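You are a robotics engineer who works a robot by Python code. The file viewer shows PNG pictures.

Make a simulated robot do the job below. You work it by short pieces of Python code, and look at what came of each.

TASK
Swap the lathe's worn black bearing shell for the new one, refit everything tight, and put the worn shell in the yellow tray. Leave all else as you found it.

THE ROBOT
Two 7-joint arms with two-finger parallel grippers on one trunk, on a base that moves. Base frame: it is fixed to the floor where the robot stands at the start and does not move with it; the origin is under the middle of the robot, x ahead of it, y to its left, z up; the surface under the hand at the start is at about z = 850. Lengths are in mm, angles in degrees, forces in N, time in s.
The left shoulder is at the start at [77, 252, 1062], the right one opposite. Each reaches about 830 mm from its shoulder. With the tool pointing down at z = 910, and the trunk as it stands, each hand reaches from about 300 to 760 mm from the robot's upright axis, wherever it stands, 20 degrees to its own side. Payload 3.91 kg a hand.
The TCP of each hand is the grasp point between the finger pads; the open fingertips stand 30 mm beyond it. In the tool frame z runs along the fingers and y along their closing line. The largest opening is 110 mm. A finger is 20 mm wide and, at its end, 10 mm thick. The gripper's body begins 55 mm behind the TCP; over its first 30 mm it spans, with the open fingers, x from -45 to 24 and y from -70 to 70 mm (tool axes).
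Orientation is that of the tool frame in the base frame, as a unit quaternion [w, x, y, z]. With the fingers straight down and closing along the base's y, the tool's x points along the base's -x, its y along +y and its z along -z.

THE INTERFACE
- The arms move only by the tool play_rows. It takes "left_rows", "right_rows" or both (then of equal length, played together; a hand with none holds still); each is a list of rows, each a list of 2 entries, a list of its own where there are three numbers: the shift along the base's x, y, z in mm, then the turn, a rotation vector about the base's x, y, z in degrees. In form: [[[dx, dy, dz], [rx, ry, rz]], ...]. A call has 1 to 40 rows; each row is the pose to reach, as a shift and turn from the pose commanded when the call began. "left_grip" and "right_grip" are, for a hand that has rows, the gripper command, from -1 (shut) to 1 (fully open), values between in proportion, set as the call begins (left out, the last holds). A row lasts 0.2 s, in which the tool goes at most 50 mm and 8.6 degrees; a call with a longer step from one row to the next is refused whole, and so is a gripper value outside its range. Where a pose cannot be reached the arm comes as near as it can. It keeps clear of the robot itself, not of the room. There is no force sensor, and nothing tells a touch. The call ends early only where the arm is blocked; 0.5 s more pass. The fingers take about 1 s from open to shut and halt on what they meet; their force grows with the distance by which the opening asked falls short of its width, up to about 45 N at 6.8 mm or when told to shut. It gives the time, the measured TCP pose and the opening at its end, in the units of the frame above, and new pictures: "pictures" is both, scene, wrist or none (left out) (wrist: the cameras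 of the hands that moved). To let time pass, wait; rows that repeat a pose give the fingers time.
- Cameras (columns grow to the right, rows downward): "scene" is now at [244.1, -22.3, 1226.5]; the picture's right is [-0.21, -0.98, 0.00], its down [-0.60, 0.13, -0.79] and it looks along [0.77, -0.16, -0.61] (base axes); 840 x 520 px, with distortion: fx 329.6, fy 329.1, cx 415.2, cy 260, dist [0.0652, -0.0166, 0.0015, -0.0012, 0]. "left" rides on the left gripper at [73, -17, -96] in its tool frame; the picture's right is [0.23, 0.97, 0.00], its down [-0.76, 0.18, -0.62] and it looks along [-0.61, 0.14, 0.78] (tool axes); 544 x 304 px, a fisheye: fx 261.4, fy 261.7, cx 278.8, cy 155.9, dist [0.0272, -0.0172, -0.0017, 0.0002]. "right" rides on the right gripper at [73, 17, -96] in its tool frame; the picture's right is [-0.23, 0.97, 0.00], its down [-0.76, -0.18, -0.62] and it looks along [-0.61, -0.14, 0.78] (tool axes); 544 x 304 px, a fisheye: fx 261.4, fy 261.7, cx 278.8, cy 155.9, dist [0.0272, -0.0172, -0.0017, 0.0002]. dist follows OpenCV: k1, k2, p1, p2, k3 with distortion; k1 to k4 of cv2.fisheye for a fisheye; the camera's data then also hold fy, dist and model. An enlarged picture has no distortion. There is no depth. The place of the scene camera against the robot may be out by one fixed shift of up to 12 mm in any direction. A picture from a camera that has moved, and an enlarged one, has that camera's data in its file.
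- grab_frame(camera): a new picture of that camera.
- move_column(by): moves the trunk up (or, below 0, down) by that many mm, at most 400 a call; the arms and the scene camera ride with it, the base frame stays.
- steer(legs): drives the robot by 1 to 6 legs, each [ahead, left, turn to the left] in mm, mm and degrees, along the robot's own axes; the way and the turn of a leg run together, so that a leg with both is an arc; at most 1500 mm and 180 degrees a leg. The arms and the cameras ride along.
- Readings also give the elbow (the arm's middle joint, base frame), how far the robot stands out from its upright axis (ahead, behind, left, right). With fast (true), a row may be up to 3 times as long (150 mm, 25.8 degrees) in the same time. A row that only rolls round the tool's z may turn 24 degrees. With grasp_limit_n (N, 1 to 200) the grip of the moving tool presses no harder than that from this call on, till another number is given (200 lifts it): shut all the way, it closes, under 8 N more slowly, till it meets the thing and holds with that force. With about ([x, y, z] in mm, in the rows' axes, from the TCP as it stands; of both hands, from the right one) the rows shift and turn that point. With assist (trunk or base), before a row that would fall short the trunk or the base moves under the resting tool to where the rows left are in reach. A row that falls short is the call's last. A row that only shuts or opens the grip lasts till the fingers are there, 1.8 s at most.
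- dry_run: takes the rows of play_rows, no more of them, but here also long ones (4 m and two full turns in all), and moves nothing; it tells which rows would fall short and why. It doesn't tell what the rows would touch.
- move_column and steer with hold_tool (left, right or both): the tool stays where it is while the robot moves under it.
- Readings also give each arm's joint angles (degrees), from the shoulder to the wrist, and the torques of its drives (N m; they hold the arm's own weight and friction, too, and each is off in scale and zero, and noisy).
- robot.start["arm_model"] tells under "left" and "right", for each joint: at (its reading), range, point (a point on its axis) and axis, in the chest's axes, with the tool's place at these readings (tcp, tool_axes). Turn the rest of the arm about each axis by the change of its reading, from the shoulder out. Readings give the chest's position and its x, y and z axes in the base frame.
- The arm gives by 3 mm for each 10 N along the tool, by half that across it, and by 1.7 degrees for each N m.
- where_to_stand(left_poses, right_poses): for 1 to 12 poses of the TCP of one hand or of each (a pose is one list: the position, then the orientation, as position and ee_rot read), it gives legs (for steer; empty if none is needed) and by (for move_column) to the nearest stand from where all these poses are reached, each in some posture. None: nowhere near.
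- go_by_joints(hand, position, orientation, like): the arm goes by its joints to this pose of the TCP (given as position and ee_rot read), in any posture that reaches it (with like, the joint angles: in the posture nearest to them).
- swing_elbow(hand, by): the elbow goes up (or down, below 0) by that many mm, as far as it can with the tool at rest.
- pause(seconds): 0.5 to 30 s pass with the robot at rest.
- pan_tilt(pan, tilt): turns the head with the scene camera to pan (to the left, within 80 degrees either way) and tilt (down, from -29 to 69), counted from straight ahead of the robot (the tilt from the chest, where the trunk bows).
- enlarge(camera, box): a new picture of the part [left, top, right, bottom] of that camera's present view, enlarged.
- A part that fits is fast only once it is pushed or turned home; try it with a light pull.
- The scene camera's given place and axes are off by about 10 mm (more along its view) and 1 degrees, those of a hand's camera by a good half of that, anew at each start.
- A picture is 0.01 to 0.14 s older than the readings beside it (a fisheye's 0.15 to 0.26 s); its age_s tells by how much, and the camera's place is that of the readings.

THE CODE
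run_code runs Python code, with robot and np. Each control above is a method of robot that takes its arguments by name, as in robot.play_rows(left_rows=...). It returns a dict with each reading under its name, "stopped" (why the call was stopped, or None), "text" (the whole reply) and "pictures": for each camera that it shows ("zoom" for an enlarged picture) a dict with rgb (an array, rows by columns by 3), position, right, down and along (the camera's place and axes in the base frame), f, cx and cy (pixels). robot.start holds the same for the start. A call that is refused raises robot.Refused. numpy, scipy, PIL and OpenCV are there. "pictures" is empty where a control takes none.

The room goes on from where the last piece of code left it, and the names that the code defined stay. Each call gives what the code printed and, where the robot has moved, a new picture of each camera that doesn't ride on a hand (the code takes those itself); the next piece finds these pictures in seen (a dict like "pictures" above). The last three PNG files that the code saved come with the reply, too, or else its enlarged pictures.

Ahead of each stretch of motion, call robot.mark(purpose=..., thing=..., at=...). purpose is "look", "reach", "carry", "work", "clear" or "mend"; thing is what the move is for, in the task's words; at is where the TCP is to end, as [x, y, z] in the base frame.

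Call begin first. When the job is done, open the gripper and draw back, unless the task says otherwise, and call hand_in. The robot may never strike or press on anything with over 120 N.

Request:
begin()

```text
The code runs in /workdir/runs/start0.
clock: 0.0
left_position: [423.8, 86.6, 1204.3]
left_ee_rot: [0.0, -0.002, 1.0, 0.0]
left_grip_width: 110.1
left_joint angles: [156.4, 21.2, -76.2, 86.5, -56.5, 115.2, -102.9]
left_joint torques: [9.87, 1.75, 5.73, -6.05, 0.04, -0.33, 0.04]
left_elbow: [339.4, 346.5, 1246.9]
right_position: [381.1, -203.8, 1179.4]
right_ee_rot: [0.0, 0.0, 1.0, 0.001]
right_grip_width: 110.1
right_joint angles: [15.4, 143.4, 52.8, 105.8, -35.2, 93.4, -128.8]
right_joint torques: [9.69, 3.74, 4.68, -4.98, 0.03, 0.04, -0.02]
right_elbow: [178.1, -431.9, 1326.0]
trunk travel left (down, up): [-325.0, 189.0]
robot x, y, heading: [1.0, 0.5, 0.1]
stands out: [469.0, 311.0, 418.0, 510.0]
chest position: [60.1, -0.0, 1072.5]
chest axes: [[0.8457, 0.0, -0.5337], [0.0, 1.0, 0.0], [0.5337, 0.0, 0.8457]]
head pan, tilt: [-11.9, 38.0]
at 0 s; pictures: scene
```

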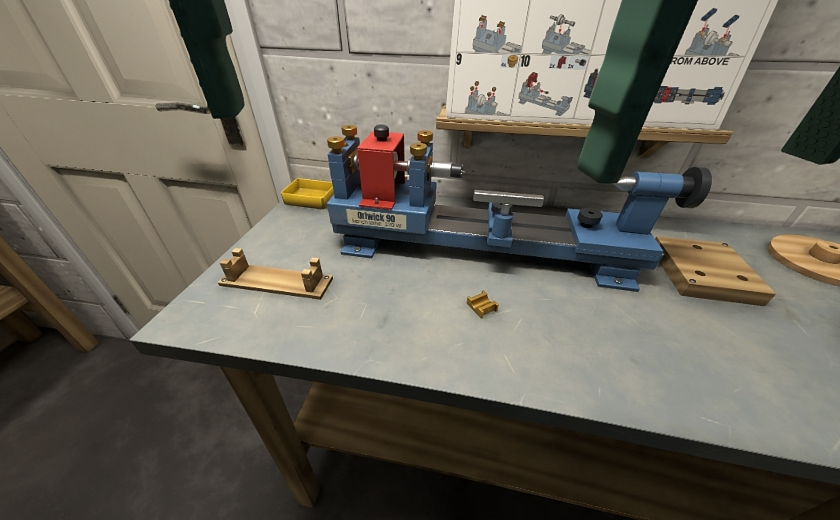

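```python
from PIL import Image
import cv2
print(robot.start.keys())
p=robot.start['pictures']['scene']
print({k:v for k,v in p.items() if k!='rgb'})
print(robot.start['arm_model'])
r=robot.enlarge(camera='scene',box=[440,0,790,140])
r=robot.enlarge(camera='scene',box=[300,100,480,270])
r=robot.enlarge(camera='scene',box=[200,160,520,330])
print(r.keys(), r['text'])
```

```text
dict_keys(['stopped', 'text', 'clock', 'left_position', 'left_ee_rot', 'left_grip_width', 'left_joint angles', 'left_joint torques', 'left_elbow', 'right_position', 'right_ee_rot', 'right_grip_width', 'right_joint angles', 'right_joint torques', 'right_elbow', 'trunk travel left (down, up)', 'robot x, y, heading', 'stands out', 'chest position', 'chest axes', 'head pan, tilt', 'pictures', 'arm_model'])
{'position': array([ 244.1,  -22.3, 1226.5]), 'right': array([-0.207 , -0.9783,  0.    ]), 'down': array([-0.6017,  0.1273, -0.7885]), 'along': array([ 0.7715, -0.1632, -0.615 ]), 'f': 329.6, 'cx': 415.2, 'cy': 260.0, 'fy': 329.1, 'dist': array([ 0.0652, -0.0166,  0.0015, -0.0012,  0.    ]), 'model': 'radial', 'age_s': 0.037}
{'left': {'at': [156.42, 21.22, -76.19, 86.54, -56.54, 115.16, -102.91], 'range': [[-66.0, 170.0], [-23.0, 147.0], [-147.0, 147.0], [2.0, 144.0], [-164.0, 164.0], [-115.0, 115.0], [-172.0, 172.0]], 'point': [[20.0, 182.0, 0.0], [20.0, 252.0, 0.0], [57.2, 288.1, 85.3], [141.7, 345.3, 296.9], [147.6, 271.1, 367.7], [136.0, 86.9, 465.6], [165.4, 86.8, 419.1]], 'axis': [[0.0, -1.0, 0.0], [-0.9165, 0.0, 0.4], [-0.3729, -0.3619, -0.8544], [0.9246, -0.2224, -0.3093], [0.0555, 0.8818, -0.4684], [0.8242, 0.2243, 0.52], [-0.5337, 0.0006, 0.8457]], 'slides': [False, False, False, False, False, False, False], 'tcp': [237.4, 86.8, 304.9], 'tool_axes': [[-0.8457, -0.001, -0.5337], [-0.0005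, 1.0, -0.001], [0.5337, -0.0006, -0.8457]]}, 'right': {'at': [15.44, 143.4, 52.81, 105.77, -35.22, 93.44, -128.84], 'range': [[-66.0, 170.0], [-23.0, 147.0], [-147.0, 147.0], [2.0, 144.0], [-164.0, 164.0], [-115.0, 115.0], [-172.0, 172.0]], 'point': [[20.0, -182.0, 0.0], [20.0, -252.0, 0.0], [-1.3, -311.5, 77.3], [-37.4, -431.2, 276.1], [9.0, -366.8, 341.3], [112.8, -204.4, 421.8], [142.2, -204.4, 375.3]], 'axis': [[0.0, -1.0, 0.0], [-0.9639, 0.0, -0.2663], [-0.2137, -0.5962, 0.7738], [-0.8638, 0.4852, 0.1353], [0.4971, 0.7775, 0.3852], [-0.6586, 0.6271, -0.4159], [0.5341, 0.0002, -0.8454]], 'slides': [False, False, False, False, False, False, False], 'tcp': [214.3, -204.4, 261.2], 'tool_axes': [[-0.8454, 0.0, -0.5341], [-0.0001, 1.0, 0.0001], [0.5341, 0.0002, -0.8454]]}}
dict_keys(['stopped', 'text', '2.68 times; it has an f, cx and cy of its own', 'pictures']) 2.68 times; it has an f, cx and cy of its own
at 0 s; pictures: 002_zoom.png, 003_zoom.png, 004_zoom.png
```

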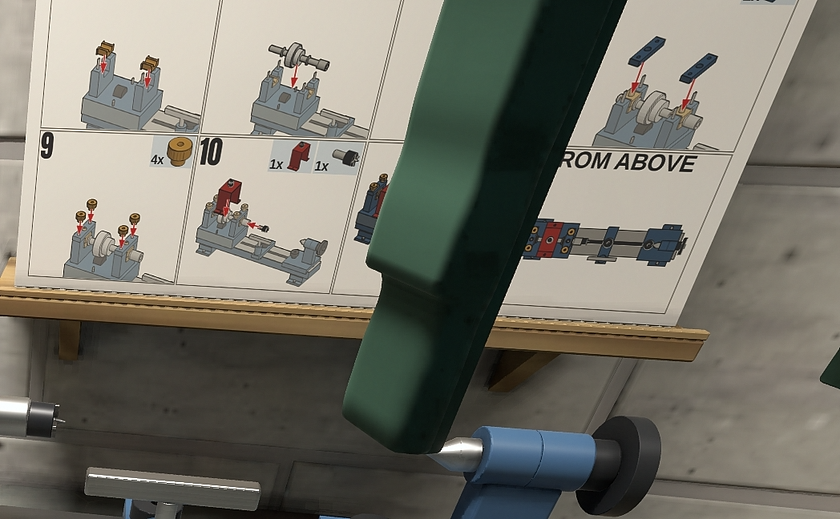

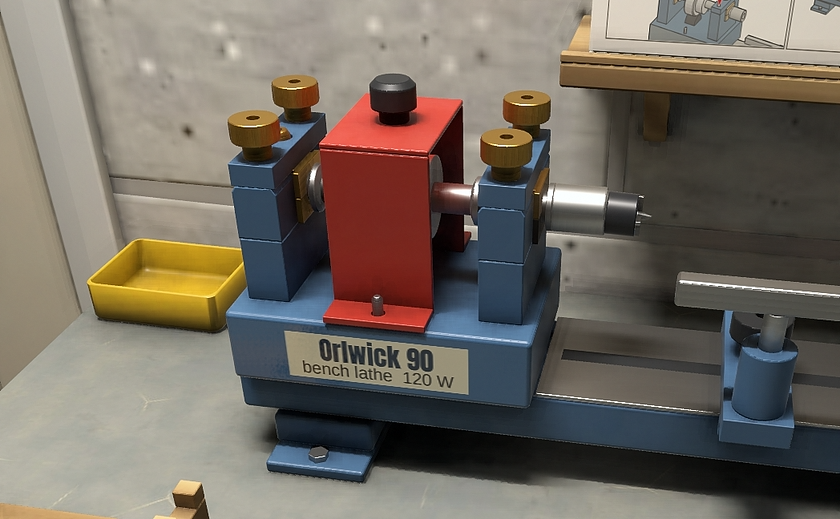

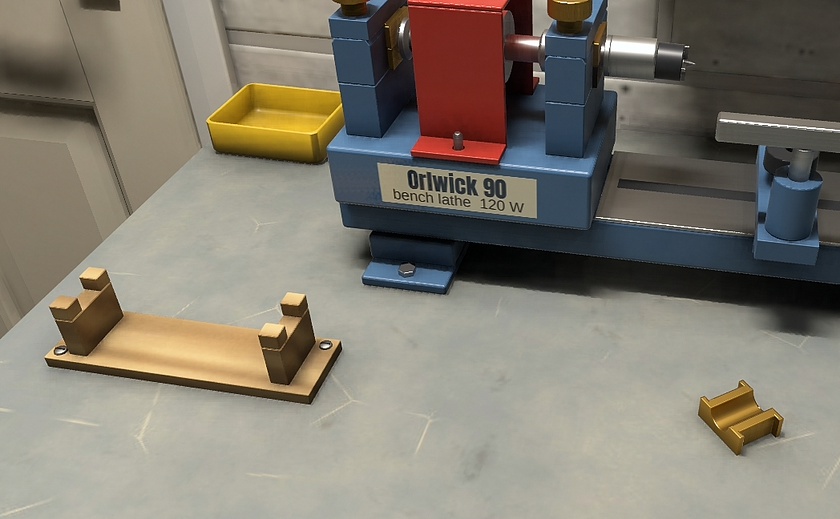

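```python
def save(p,name,scale=1):
    im=Image.fromarray(p['rgb'])
    if scale!=1: im=im.resize((int(im.width*scale),int(im.height*scale)),Image.LANCZOS)
    im.save(name)
S0=robot.start['pictures']['scene']
L0=robot.grab_frame(camera='left')['pictures']['left']
R0=robot.grab_frame(camera='right')['pictures']['right']
save(L0,'l0.png',2);save(R0,'r0.png',2)
robot.mark(purpose='look',thing='the manual on the wall',at=[423.8,86.6,1204.3])
r=robot.pan_tilt(pan=-20,tilt=5)
print(r['text'])
S1=r['pictures']['scene']
```

```text
clock: 1.4
left_position: [423.8, 86.5, 1204.3]
left_ee_rot: [0.0, -0.002, 1.0, 0.0]
left_grip_width: 110.1
left_joint angles: [156.4, 21.2, -76.2, 86.5, -56.5, 115.2, -102.9]
left_joint torques: [10.12, 1.32, 6.07, -5.95, 0.0, -0.34, 0.02]
left_elbow: [339.4, 346.5, 1246.9]
right_position: [381.1, -203.8, 1179.4]
right_ee_rot: [0.0, 0.0, 1.0, 0.001]
right_grip_width: 110.1
right_joint angles: [15.4, 143.4, 52.8, 105.8, -35.2, 93.4, -128.8]
right_joint torques: [9.67, 3.73, 4.61, -4.94, 0.05, 0.03, -0.01]
right_elbow: [178.1, -431.9, 1326.0]
trunk travel left (down, up): [-325.0, 189.0]
robot x, y, heading: [1.0, 0.5, 0.1]
stands out: [469.0, 311.0, 418.0, 510.0]
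chest position: [60.1, -0.0, 1072.5]
chest axes: [[0.8457, 0.0, -0.5336], [0.0, 1.0, 0.0], [0.5336, 0.0, 0.8457]]
head pan, tilt: [-19.9, 4.9]
at 1 s; pictures: scene, l0.png, r0.png
```

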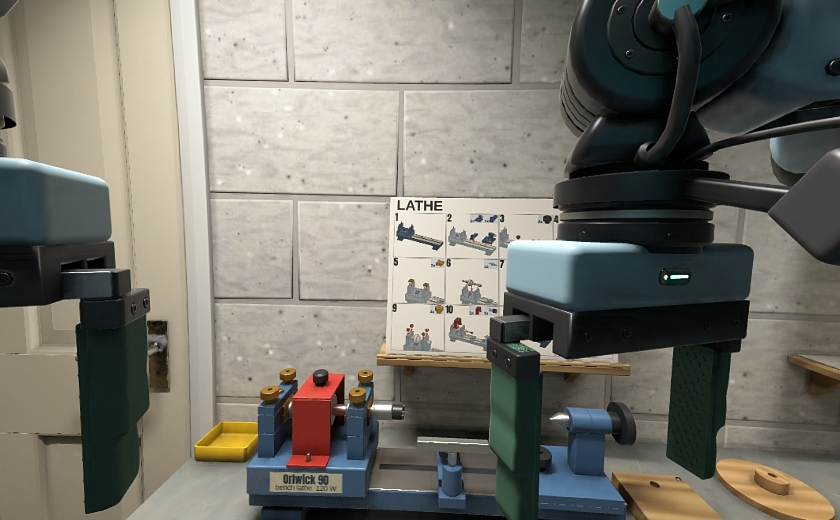

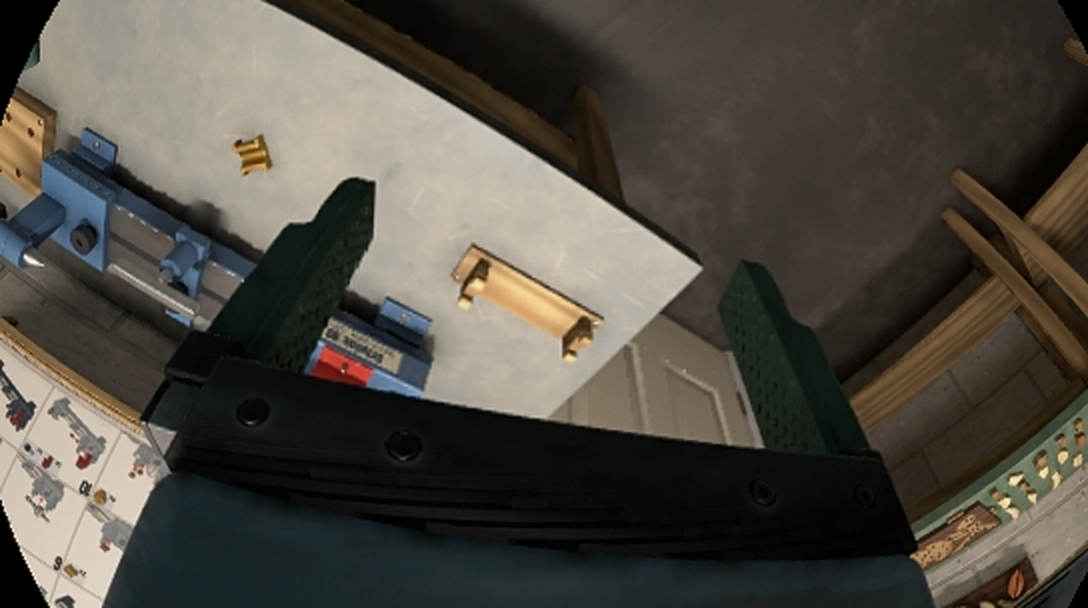

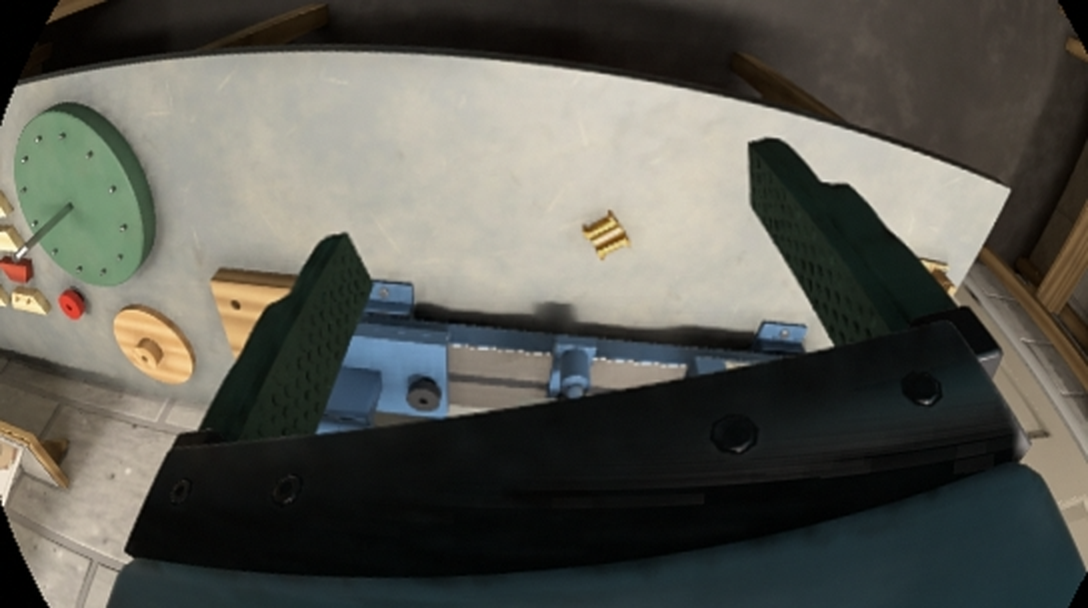

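```python
r=robot.enlarge(camera='scene',box=[385,250,515,355])
r=robot.enlarge(camera='scene',box=[385,195,565,290])
r=robot.enlarge(camera='scene',box=[240,355,420,500])
Z1=r['pictures']['zoom']
```

```text
at 1 s; pictures: 009_zoom.png, 010_zoom.png, 011_zoom.png
```

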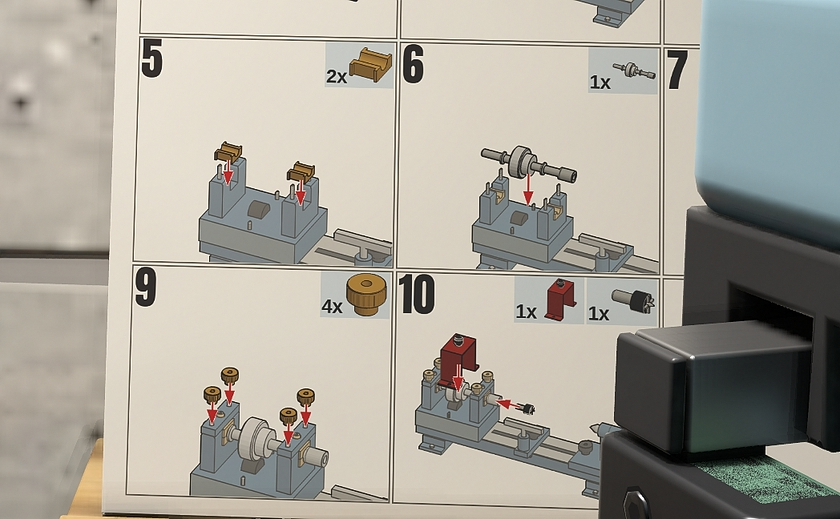

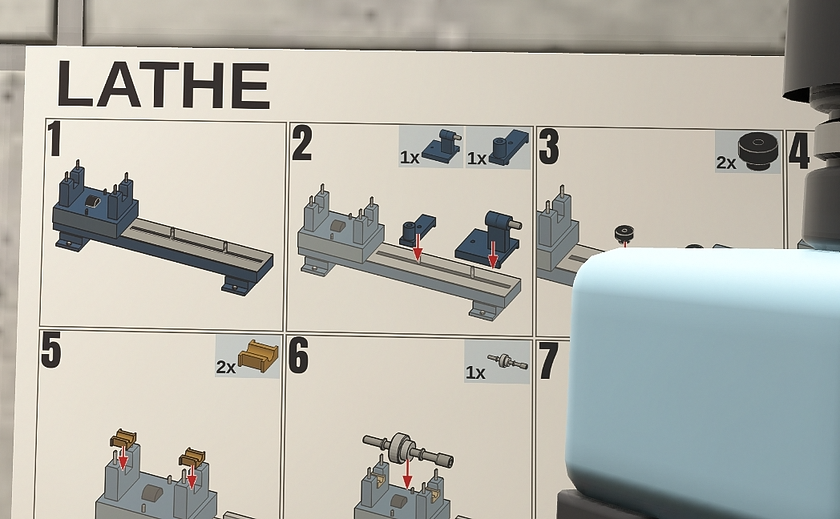

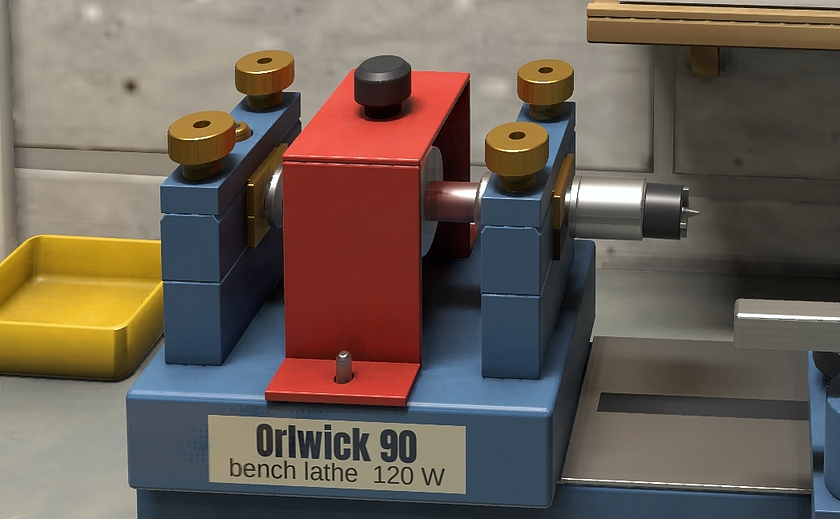

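```python
r=robot.enlarge(camera='scene',box=[325,360,415,460])
r=robot.enlarge(camera='scene',box=[240,360,330,460])
r=robot.enlarge(camera='scene',box=[388,255,500,305])
```

```text
at 1 s; pictures: 012_zoom.png, 013_zoom.png, 014_zoom.png
```

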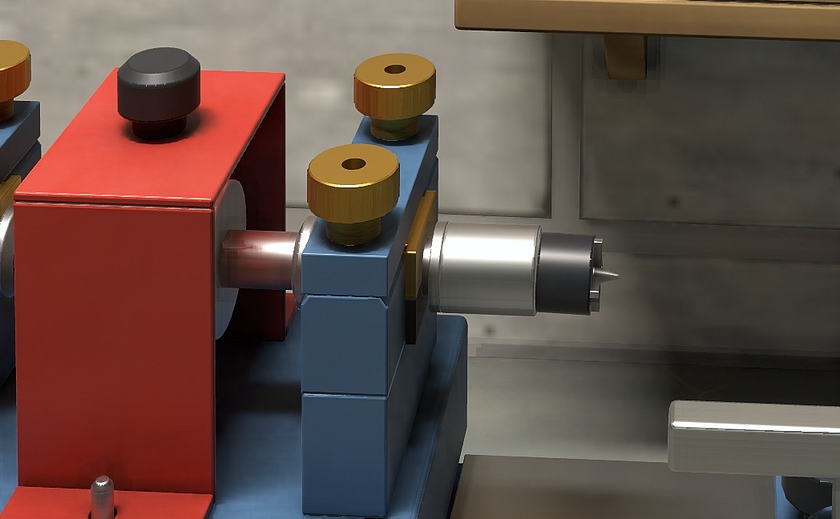

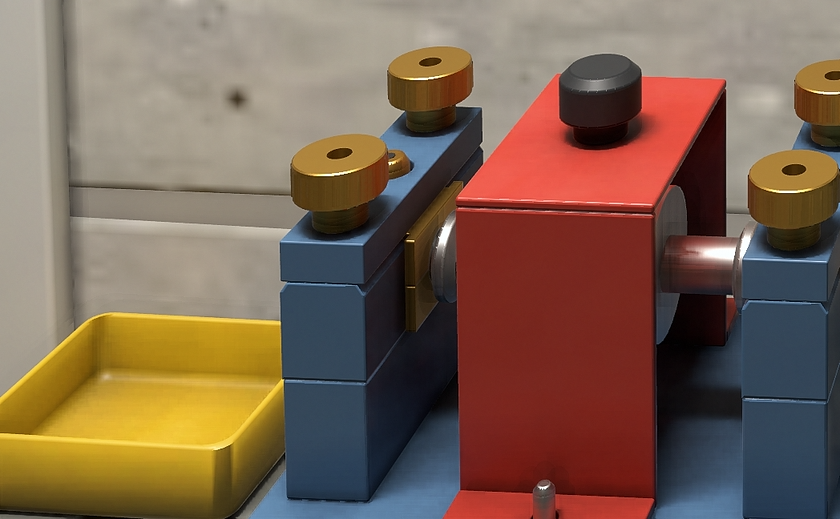

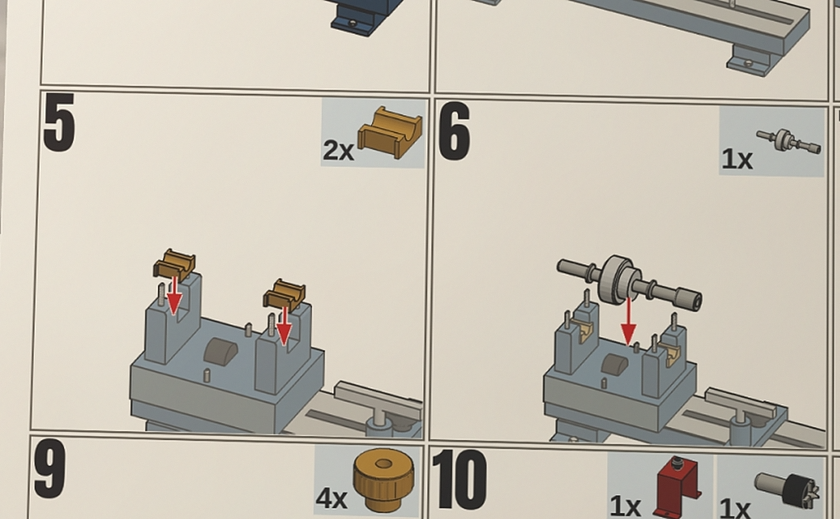

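```python
from scipy.spatial.transform import Rotation as Rot
from scipy.optimize import least_squares
np.set_printoptions(precision=2,suppress=True,linewidth=150)
def Kof(p): return np.array([[p['f'],0,p['cx']],[0,p.get('fy',p['f']),p['cy']],[0,0,1.]])
def camray(p,uv):
    uv=np.array(uv,float).reshape(-1,1,2)
    m=p.get('model')
    if m is None or 'dist' not in p: 
        n=(uv.reshape(-1,2)-[p['cx'],p['cy']])/[p['f'],p.get('fy',p['f'])]
    elif m=='radial': n=cv2.undistortPointsIter(uv,Kof(p),np.array(p['dist']),None,None,(3,50,1e-9)).reshape(-1,2)
    else: n=cv2.fisheye.undistortPoints(uv,Kof(p),np.array(p['dist']).reshape(4,1)).reshape(-1,2)
    return np.c_[n,np.ones(len(n))]
def Rc(p): 
    M=np.c_[p['right'],p['down'],p['along']]
    u,s,vt=np.linalg.svd(M); return u@vt
def ray(p,uv):
    d=camray(p,uv)@Rc(p).T
    return d/np.linalg.norm(d,axis=1,keepdims=True)
def onz(p,uv,z):
    d=ray(p,uv); t=(z-p['position'][2])/d[:,2]
    return np.squeeze(p['position']+d*t[:,None])
def proj(p,X):
    X=np.array(X,float).reshape(-1,3)
    c=(X-p['position'])@Rc(p)
    m=p.get('model')
    if m is None or 'dist' not in p: uv=c[:,:2]/c[:,2:]*[p['f'],p.get('fy',p['f'])]+[p['cx'],p['cy']]
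    elif m=='radial': uv=cv2.projectPoints(c,np.zeros(3),np.zeros(3),Kof(p),np.array(p['dist']))[0].reshape(-1,2)
    else:
        rr=np.hypot(c[:,0],c[:,1])+1e-12; th=np.arctan2(rr,c[:,2]); k=p['dist']
        td=th*(1+k[0]*th**2+k[1]*th**4+k[2]*th**6+k[3]*th**8)
        uv=c[:,:2]/rr[:,None]*td[:,None]*[p['f'],p.get('fy',p['f'])]+[p['cx'],p['cy']]
    return np.squeeze(uv)
def tri(obs):
    A=np.zeros((3,3));b=np.zeros(3)
    for p,uv in obs:
        d=ray(p,uv)[0]; M=np.eye(3)-np.outer(d,d); A+=M;b+=M@p['position']
    X=np.linalg.solve(A,b)
    return X,[np.round(proj(p,X)-uv,1) for p,uv in obs]
for p in (S1,Z1,L0,R0): print({k:v for k,v in p.items() if k!='rgb'})
print('table corner',onz(S0,[131,341],850),onz(L0,[351.5,133],850),onz(R0,[505,94],850))
print(tri([(S0,[131,341]),(L0,[351.5,133]),(R0,[505,94])]))
print('front edge',onz(S0,[839,476],850))
print('shell',tri([(S0,[482,303]),(L0,[126,77.5]),(R0,[303,117])]))
print('bolt L',tri([(S0,[358,249]),(L0,[204,160]),(R0,[392,166])]))
print('bolt R',tri([(S0,[618,280]),(L0,[49,73]),(R0,[193,147])]))
print('tray',onz(S0,[[283,204],[324,209]],850))
print('stand',onz(S0,[[218,284],[322,297],[333,277]],856))
```

```text
{'position': array([ 250.4,  -40.5, 1293.6]), 'right': array([-0.34, -0.94,  0.  ]), 'down': array([-0.08,  0.03, -1.  ]), 'along': array([ 0.94, -0.34, -0.09]), 'f': 329.6, 'cx': 415.2, 'cy': 260.0, 'fy': 329.1, 'dist': array([ 0.07, -0.02,  0.  , -0.  ,  0.  ]), 'model': 'radial', 'age_s': 0.017}
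{'position': array([ 250.4,  -40.5, 1293.6]), 'right': array([-0.34, -0.94,  0.  ]), 'down': array([-0.08,  0.03, -1.  ]), 'along': array([ 0.94, -0.34, -0.09]), 'f': 1221.4, 'cx': 728.0, 'cy': -344.2, 'age_s': 0.017}
{'position': array([ 350.7,   69.4, 1300.2]), 'right': array([-0.23,  0.97,  0.  ]), 'down': array([0.76, 0.18, 0.62]), 'along': array([ 0.61,  0.14, -0.78]), 'f': 261.4, 'cx': 278.8, 'cy': 155.9, 'fy': 261.7, 'dist': array([ 0.03, -0.02, -0.  ,  0.  ]), 'model': 'fisheye', 'age_s': 0.209}
{'position': array([ 308.5, -185.9, 1275.3]), 'right': array([0.23, 0.97, 0.  ]), 'down': array([ 0.76, -0.18,  0.62]), 'along': array([ 0.61, -0.14, -0.78]), 'f': 261.4, 'cx': 278.8, 'cy': 155.9, 'fy': 261.7, 'dist': array([ 0.03, -0.02, -0.  ,  0.  ]), 'model': 'fisheye', 'age_s': 0.234}
table corner [620.9  295.49 850.  ] [604.51 287.28 850.  ] [580.51 277.85 850.  ]
(array([586.22, 271.88, 870.39]), [array([0.7, 8. ]), array([-1.2, -3.3]), array([3.1, 6.8])])
front edge [ 295.63 -457.24  850.  ]
shell (array([ 568.91, -194.61,  854.69]), [array([-0.7,  6.4]), array([-2.6, -1.6]), array([2.5, 5.7])])
bolt L (array([731.19, -16.32, 866.  ]), [array([-1.9,  6.6]), array([-3.1, -2.2]), array([2.4, 6.1])])
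bolt R (array([ 583.67, -433.88,  847.8 ]), [array([-4.1,  5.2]), array([-3.5, -0.3]), array([1.2, 2.7])])
tray [[989.61 136.13 850.  ]
 [946.82  43.32 850.  ]]
stand [[713.48 208.56 856.  ]
 [645.97  43.93 856.  ]
 [691.74  26.34 856.  ]]
at 1 s; pictures: none, as the robot has not moved
```

```python
# zoom 003 of S0: box [300,100,480,270]; use S0 pixel coordinates directly
pts={'nutLF':([335,140],[269.5,390.5]),'nutLB':([349,127.5],[288,371.5]),'nutRF':([418,145],[359,393]),'nutRB':([425,133],[367,373]),'knob':([381.5,127],[321,373]),'pin':([376.5,199],[310,455.5]),'tip':([466,172],[408,411.5])}
for k,(a,b) in pts.items(): print(k,tri([(S0,a),(S1,b)]))
print('nutLF z1',ray(Z1,[202,123]),ray(S1,[269.5,390.5]))
def qdown(yaw):
    # fingers down, tool x = -(heading yaw)
    R=Rot.from_euler('z',yaw,degrees=True)*Rot.from_quat([0,1,0,0])
    x,y,z,w=R.as_quat(); return [w,x,y,z]
def pose(p,yaw): return [float(v) for v in p]+[float(v) for v in qdown(yaw)]
Lp=[pose([790,-10,1040],-22),pose([860,-35,1040],-22),pose([860,-35,1140],-22),pose([680,120,920],-22),pose([990,80,930],-22),pose([780,-130,1000],-22),pose([600,20,880],-22)]
Rp=[pose([750,-110,1040],-22),pose([820,-140,1040],-22),pose([820,-140,1140],-22),pose([570,-195,880],-22),pose([540,-300,880],-22)]
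print(robot.where_to_stand(left_poses=Lp,right_poses=Rp)['text'])
```

```text
nutLF (array([ 759.68,   -6.02, 1063.79]), [array([-2.5, -0.8]), array([2.6, 0.5])])
nutLB (array([ 818.37,  -29.52, 1063.79]), [array([-2.4, -0.9]), array([2.4, 0.6])])
nutRF (array([ 693.73, -120.09, 1070.29]), [array([-1. , -0.3]), array([1. , 0.2])])
nutRB (array([ 773.37, -148.22, 1061.  ]), [array([-1.3, -0.5]), array([1.3, 0.4])])
knob (array([ 753.96,  -76.02, 1080.19]), [array([-2.2, -0.8]), array([2.2, 0.6])])
pin (array([713.36, -57.26, 984.83]), [array([-1.6, -0.5]), array([1.9, 0.4])])
tip (array([ 715.18, -200.67, 1016.11]), [array([-2. , -0.8]), array([2.1, 0.8])])
nutLF z1 [[ 0.91  0.07 -0.4 ]] [[ 0.91  0.07 -0.41]]
legs: [[300.0, 0.0, 0.0], [0.0, 0.0, -15.0]]
by: 100.0
at 1 s; pictures: scene
```

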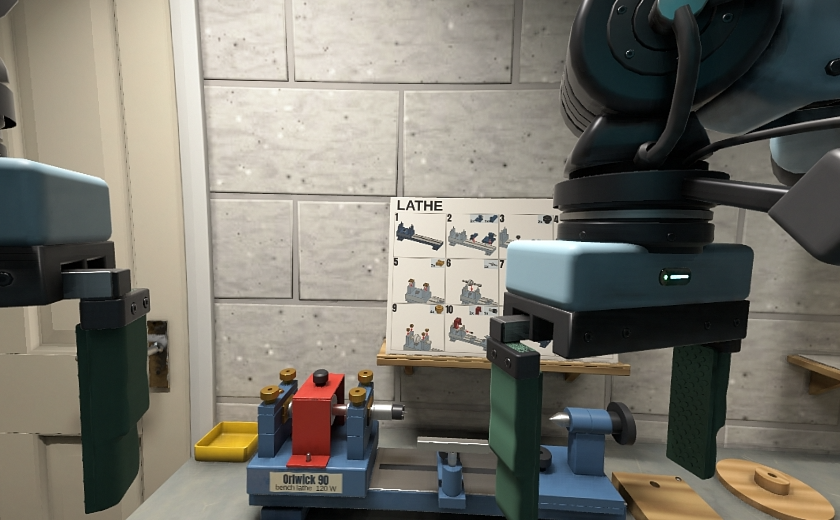

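```python
robot.mark(purpose='look',thing='room for the base before the bench',at=[423.8,86.6,1204.3])
r=robot.pan_tilt(pan=-10,tilt=66)
S2=r['pictures']['scene']
print({k:v for k,v in S2.items() if k!='rgb'})
```

```text
{'position': array([ 237.6,  -23.8, 1215.7]), 'right': array([-0.23, -0.97,  0.  ]), 'down': array([-0.67,  0.16, -0.72]), 'along': array([ 0.7 , -0.17, -0.69]), 'f': 329.6, 'cx': 415.2, 'cy': 260.0, 'fy': 329.1, 'dist': array([ 0.07, -0.02,  0.  , -0.  ,  0.  ]), 'model': 'radial', 'age_s': 0.033}
at 3 s; pictures: scene
```

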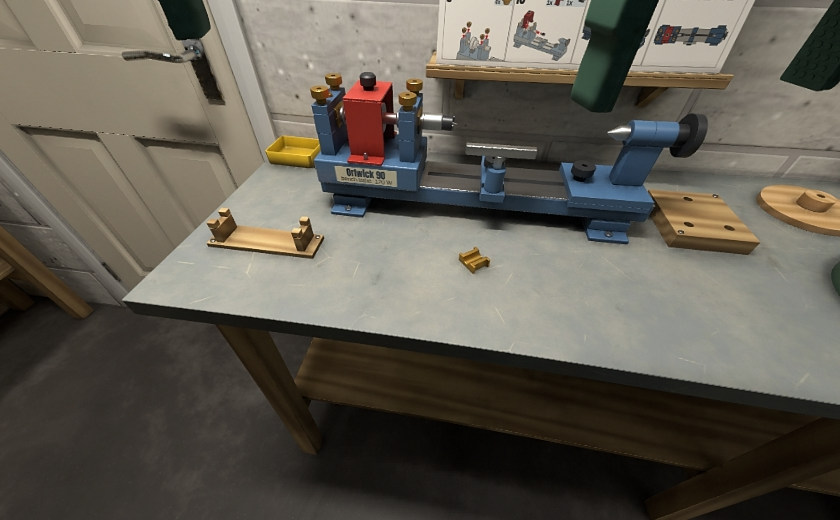

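```python
print(r['text'])
print('leg L foot',onz(S2,[[308,455],[321,447]],0))
print('leg R foot',onz(S2,[[645,512],[653,497]],0))
for z in (150,200,250,300): print(z,'shelf front',onz(S2,[[299,395],[700,469]],z))
print('edge',onz(S2,[[122,300],[400,341],[839,405]],850))
print(tri([(S0,[297,437]),(S2,[297,389])]))
```

```text
clock: 2.8
left_position: [423.8, 86.6, 1204.3]
left_ee_rot: [0.0, -0.002, 1.0, 0.0]
left_grip_width: 110.1
left_joint angles: [156.4, 21.2, -76.2, 86.5, -56.5, 115.2, -102.9]
left_joint torques: [10.01, 1.55, 5.8, -5.88, 0.0, -0.3, 0.06]
left_elbow: [339.4, 346.5, 1246.9]
right_position: [381.1, -203.8, 1179.4]
right_ee_rot: [0.0, 0.0, 1.0, 0.001]
right_grip_width: 110.1
right_joint angles: [15.4, 143.4, 52.8, 105.8, -35.2, 93.4, -128.8]
right_joint torques: [9.89, 3.67, 4.53, -4.84, 0.07, 0.06, -0.02]
right_elbow: [178.1, -431.9, 1326.0]
trunk travel left (down, up): [-325.0, 189.0]
robot x, y, heading: [1.0, 0.5, 0.1]
stands out: [469.0, 311.0, 418.0, 510.0]
chest position: [60.1, -0.0, 1072.5]
chest axes: [[0.8457, 0.0, -0.5337], [0.0, 1.0, 0.0], [0.5337, 0.0, 0.8457]]
head pan, tilt: [-13.5, 43.9]
cut short: leg 1
leg L foot [[661.45 230.67   0.  ]
 [674.49 189.68   0.  ]]
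leg R foot [[ 290.96 -720.21    0.  ]
 [ 316.08 -769.08    0.  ]]
150 shelf front [[ 791.08  228.33  150.  ]
 [ 333.1  -847.72  150.  ]]
200 shelf front [[ 765.11  216.5   200.  ]
 [ 328.62 -809.07  200.  ]]
250 shelf front [[ 739.14  204.67  250.  ]
 [ 324.14 -770.41  250.  ]]
300 shelf front [[ 713.18  192.84  300.  ]
 [ 319.66 -731.76  300.  ]]
edge [[ 624.89  296.21  850.  ]
 [ 467.36  -59.29  850.  ]
 [ 288.59 -496.96  850.  ]]
(array([493.8 ,  92.47, 741.03]), [array([ 0.7, -0.2]), array([-0.7,  0.2])])
at 3 s; pictures: none, as the robot has not moved
```

```python
robot.mark(purpose='reach',thing="the lathe's headstock",at=[634,-70,1354])
r=robot.move_column(by=150)
print(r['text'])
S3=robot.grab_frame(camera='scene')['pictures']['scene']
L3=robot.grab_frame(camera='left')['pictures']['left']
R3=robot.grab_frame(camera='right')['pictures']['right']
save(L3,'l.png',2)
```

```text
clock: 5.2
left_position: [424.8, 87.5, 1353.0]
left_ee_rot: [0.0, -0.002, 1.0, 0.0]
left_grip_width: 110.1
left_joint angles: [139.1, 19.0, -78.9, 79.0, -61.2, 115.1, -110.3]
left_joint torques: [11.2, 1.1, 6.3, -5.6, 0.13, -0.3, 0.04]
left_elbow: [302.6, 334.3, 1400.9]
right_position: [383.4, -204.4, 1328.3]
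right_ee_rot: [-0.001, 0.0, 1.0, 0.001]
right_grip_width: 110.1
right_joint angles: [-5.0, 146.7, 50.9, 99.4, -37.3, 92.1, -133.2]
right_joint torques: [12.06, 2.66, 5.27, -5.02, 0.07, 0.09, 0.03]
right_elbow: [161.7, -413.8, 1485.9]
trunk travel left (down, up): [-475.0, 39.0]
robot x, y, heading: [1.1, 0.5, 0.1]
stands out: [472.0, 280.0, 405.0, 495.0]
chest position: [15.6, -0.2, 1224.8]
chest axes: [[0.9589, 0.0, -0.2839], [0.0, 1.0, 0.0], [0.2839, 0.0, 0.9589]]
head pan, tilt: [-13.5, 43.9]
at 5 s; pictures: scene, l.png
```

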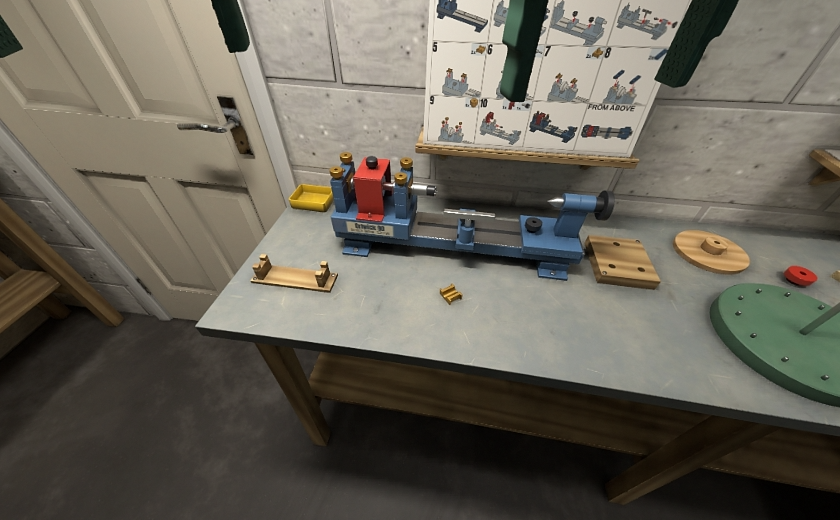

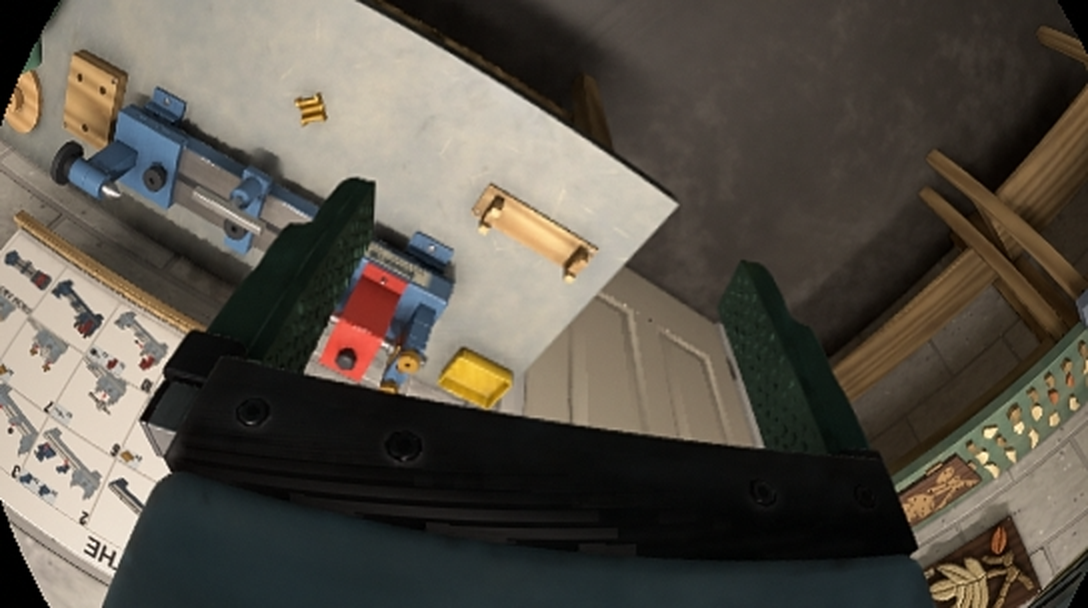

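```python
def zoom(cam,box): return robot.enlarge(camera=cam,box=[float(b) for b in box])['pictures']['zoom']
Z3a=zoom('scene',[320,140,440,230]);Z3b=zoom('scene',[240,180,400,300]);Z3c=zoom('scene',[420,190,590,310])
z=zoom('scene',[535,42,665,112]);z=zoom('scene',[520,95,660,150]);z=zoom('scene',[410,265,490,320]);Z3d=z
```

```text
at 5 s; pictures: 027_zoom.png, 028_zoom.png, 029_zoom.png
```

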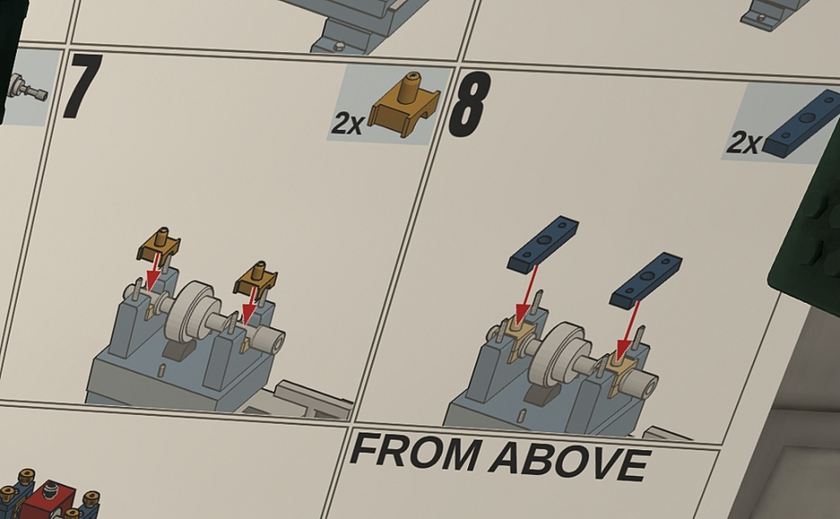

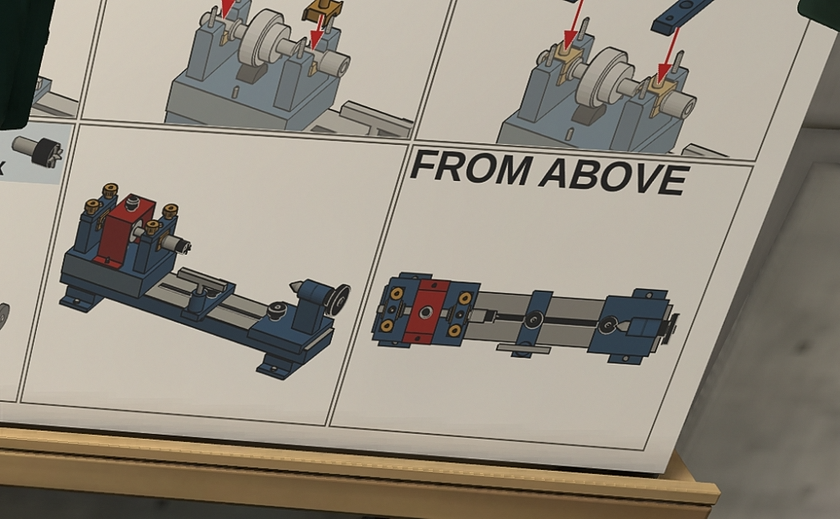

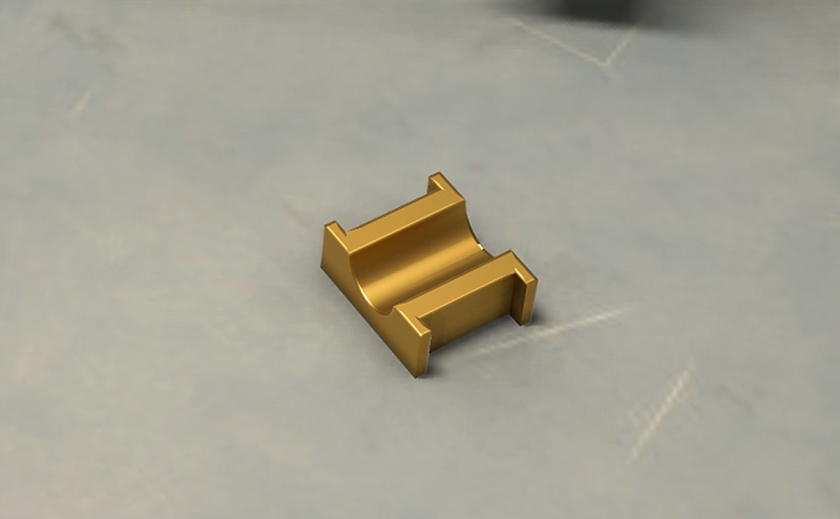

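```python
save(Z3a,'a.png');save(Z3b,'b.png');save(Z3c,'c.png')
print({k:v for k,v in S3.items() if k!='rgb'})
import os;print(os.listdir('.'))
```

```text
{'position': array([ 162.3,  -23.8, 1385.3]), 'right': array([-0.23, -0.97,  0.  ]), 'down': array([-0.67,  0.16, -0.72]), 'along': array([ 0.7 , -0.17, -0.69]), 'f': 329.6, 'cx': 415.2, 'cy': 260.0, 'fy': 329.1, 'dist': array([ 0.07, -0.02,  0.  , -0.  ,  0.  ]), 'model': 'radial', 'age_s': 0.036}
['now.json', '.link', '.new', 'a.png', '.mark', 'c.png', '.shown', 'l0.png', 'l.png', 'printed.txt', 'pics', 'r0.png', 'b.png']
at 5 s; pictures: a.png, b.png, c.png
```

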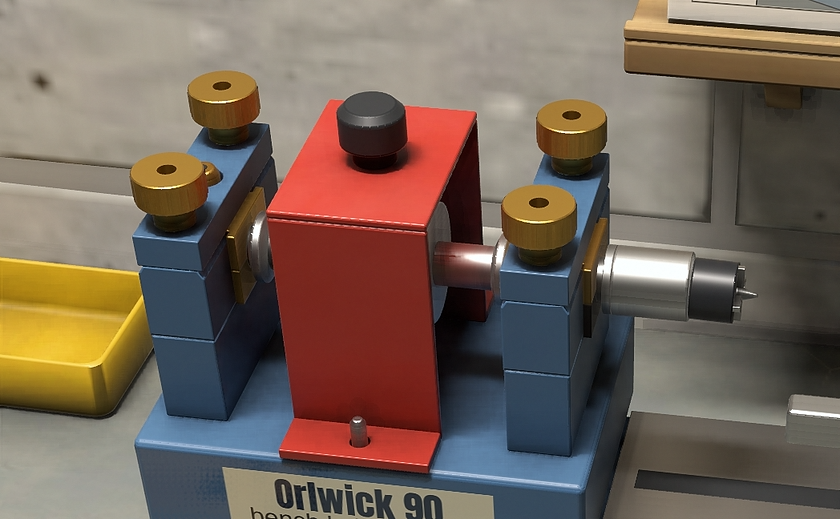

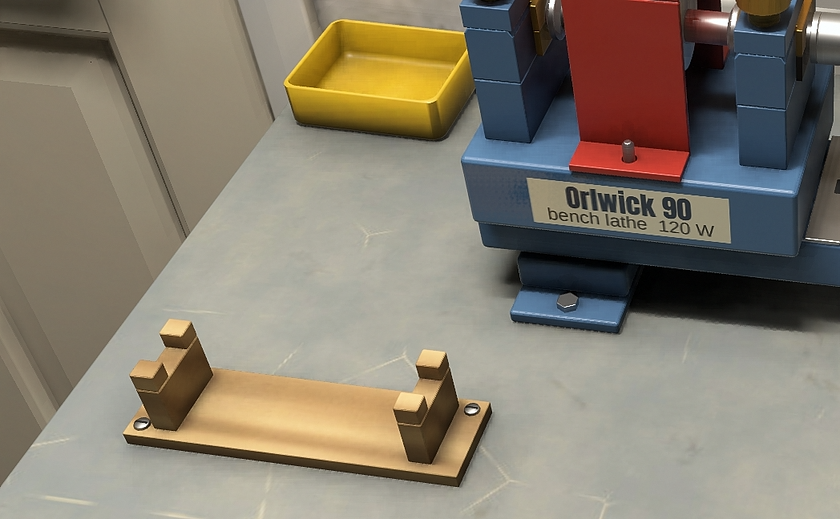

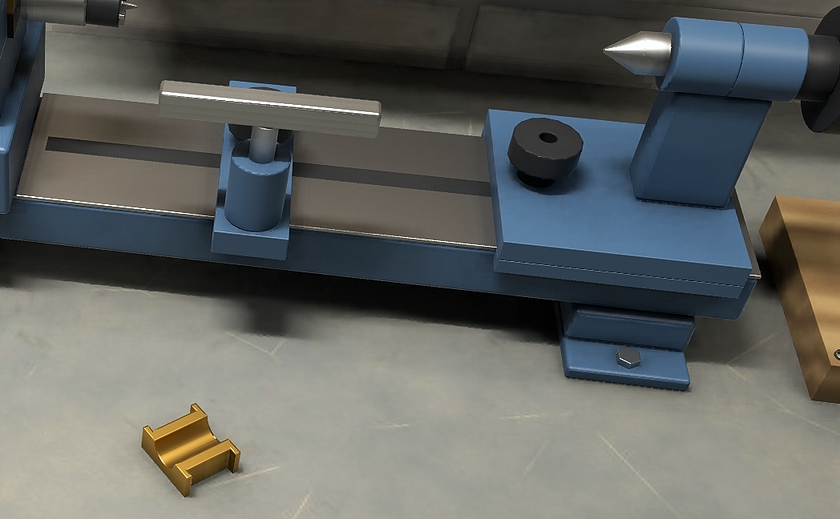

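```python
print(os.listdir('pics'))
for k,a,b in [('nutLF',[202,123],[166,169]),('nutLB',[265,60],[222,86]),('nutRF',[516,135],[538,203]),('nutRB',[545,70],[571,115]),('pin',[344,352],[358,418]),('tip',[700,211],[758,295]),('gFL',[265,401],[278,457]),('gFR',[406,406],[429,471])]:
    print(k,tri([(Z1,a),(Z3a,b)]))
print(onz(Z3b,[568,300],860),onz(Z3c,[628,355],860))
print('stand screws',onz(Z3b,[[142,423],[472,409]],860))
print('tray',onz(Z3b,[[297,124],[443,139]],850))
print('shell',onz(Z3d,[[321,266],[417,377],[523,325]],850))
print('edge',onz(S3,[[195,325],[500,370],[760,416]],850))
```

```text
['011_zoom.png', '001_scene.png', '020_scene.png', '024_zoom.json', '012_zoom.json', '004_zoom.png', '013_zoom.json', '023_scene.png', '000_scene.png', '003_zoom.json', '017_scene.json', '000_left.json', '000_left.png', '007_scene.png', '022_right.png', '020_scene.json', '002_zoom.json', '021_left.json', '000_scene.json', '012_zoom.png', '011_zoom.json', '016_scene.png', '010_zoom.json', '014_zoom.json', '029_zoom.png', '009_zoom.png', '016_scene.json', '027_zoom.json', '025_zoom.json', '000_right.png', '014_zoom.png', '026_zoom.json', '017_scene.png', '027_zoom.png', '023_scene.json', '007_scene.json', '006_right.json', '029_zoom.json', '018_scene.json', '018_scene.png', '008_scene.png', '004_zoom.json', '005_left.json', '024_zoom.png', '010_zoom.png', '013_zoom.png', '025_zoom.png', '006_right.png', '005_left.png', '008_scene.json', '003_zoom.png', '028_zoom.png', '009_zoom.json', '002_zoom.png', '028_zoom.json', '022_right.json', '021_left.png', '026_zoom.png', '001_scene.json', '000_right.json']
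nutLF (array([ 725.42,   -9.16, 1085.23]), [array([ 9.4, -7.9]), array([-9. ,  8.7])])
nutLB (array([ 783.4 ,  -30.62, 1082.61]), [array([ 9.5, -6.5]), array([-10.2,   7.8])])
nutRF (array([ 726.44, -126.18, 1058.92]), [array([10.7, -3.7]), array([-12.7,   3.7])])
nutRB (array([ 793.09, -151.74, 1054.54]), [array([ 9.9, -2.5]), array([-12.5,   2.6])])
pin (array([ 646.5 ,  -54.31, 1037.18]), [array([  9.5, -11.4]), array([-8.7, 10.2])])
tip (array([ 790.44, -226.1 ,  971.68]), [array([8.6, 0.9]), array([-10.5,  -1.6])])
gFL (array([ 645.69,  -29.34, 1027.22]), [array([  7.7, -12.1]), array([-6.1, 10.4])])
gFR (array([ 621.14,  -71.59, 1032.29]), [array([ 10.2, -13.4]), array([-9.4, 11.3])])
[760.53 -22.64 860.  ] [ 584.19 -436.22  860.  ]
stand screws [[718.24 195.13 860.  ]
 [689.34  33.53 860.  ]]
tray [[982.07 128.82 850.  ]
 [943.44  38.19 850.  ]]
shell [[ 591.93 -180.06  850.  ]
 [ 556.91 -191.34  850.  ]
 [ 565.26 -218.47  850.  ]]
edge [[ 627.33  293.83  850.  ]
 [ 402.2  -232.04  850.  ]
 [ 249.03 -583.41  850.  ]]
at 5 s; pictures: none, as the robot has not moved
```

```python
robot.mark(purpose='reach',thing="the lathe's headstock",at=[647,-122,1353])
r=robot.steer(legs=[[225,10,-23.1]])
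print(r['text'])
S4=r['pictures']['scene']
L4=robot.grab_frame(camera='left')['pictures']['left']
R4=robot.grab_frame(camera='right')['pictures']['right']
save(L4,'l.png',2);save(R4,'r.png',2)
print({k:v for k,v in S4.items() if k!='rgb'})
last=r
```

```text
clock: 7.5
left_position: [643.0, -121.2, 1355.0]
left_ee_rot: [0.002, 0.199, 0.98, 0.0]
left_grip_width: 110.1
left_joint angles: [139.2, 19.0, -78.9, 79.1, -61.2, 115.2, -110.2]
left_joint torques: [10.67, 1.67, 6.18, -5.03, 0.0, -0.45, 0.04]
left_elbow: [628.3, 153.1, 1399.4]
right_position: [490.3, -372.3, 1329.4]
right_ee_rot: [0.001, 0.2, 0.98, 0.001]
right_grip_width: 110.1
right_joint angles: [-4.9, 146.6, 50.9, 99.4, -37.3, 92.1, -133.1]
right_joint torques: [11.62, 3.64, 4.94, -4.92, 0.02, -0.04, -0.03]
right_elbow: [204.5, -478.0, 1485.2]
trunk travel left (down, up): [-474.0, 40.0]
robot x, y, heading: [218.4, -34.4, -23.0]
stands out: [470.0, 280.0, 406.0, 495.0]
chest position: [234.4, -41.1, 1224.3]
chest axes: [[0.8831, -0.3746, -0.2823], [0.3905, 0.9206, -0.0001], [0.2599, -0.1102, 0.9593]]
head pan, tilt: [-13.5, 43.9]
{'position': array([ 358.7, -119.3, 1385.6]), 'right': array([-0.6, -0.8,  0. ]), 'down': array([-0.56,  0.41, -0.72]), 'along': array([ 0.58, -0.43, -0.69]), 'f': 329.6, 'cx': 415.2, 'cy': 260.0, 'fy': 329.1, 'dist': array([ 0.07, -0.02,  0.  , -0.  ,  0.  ]), 'model': 'radial', 'age_s': 0.045}
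at 8 s; pictures: scene, l.png, r.png
```

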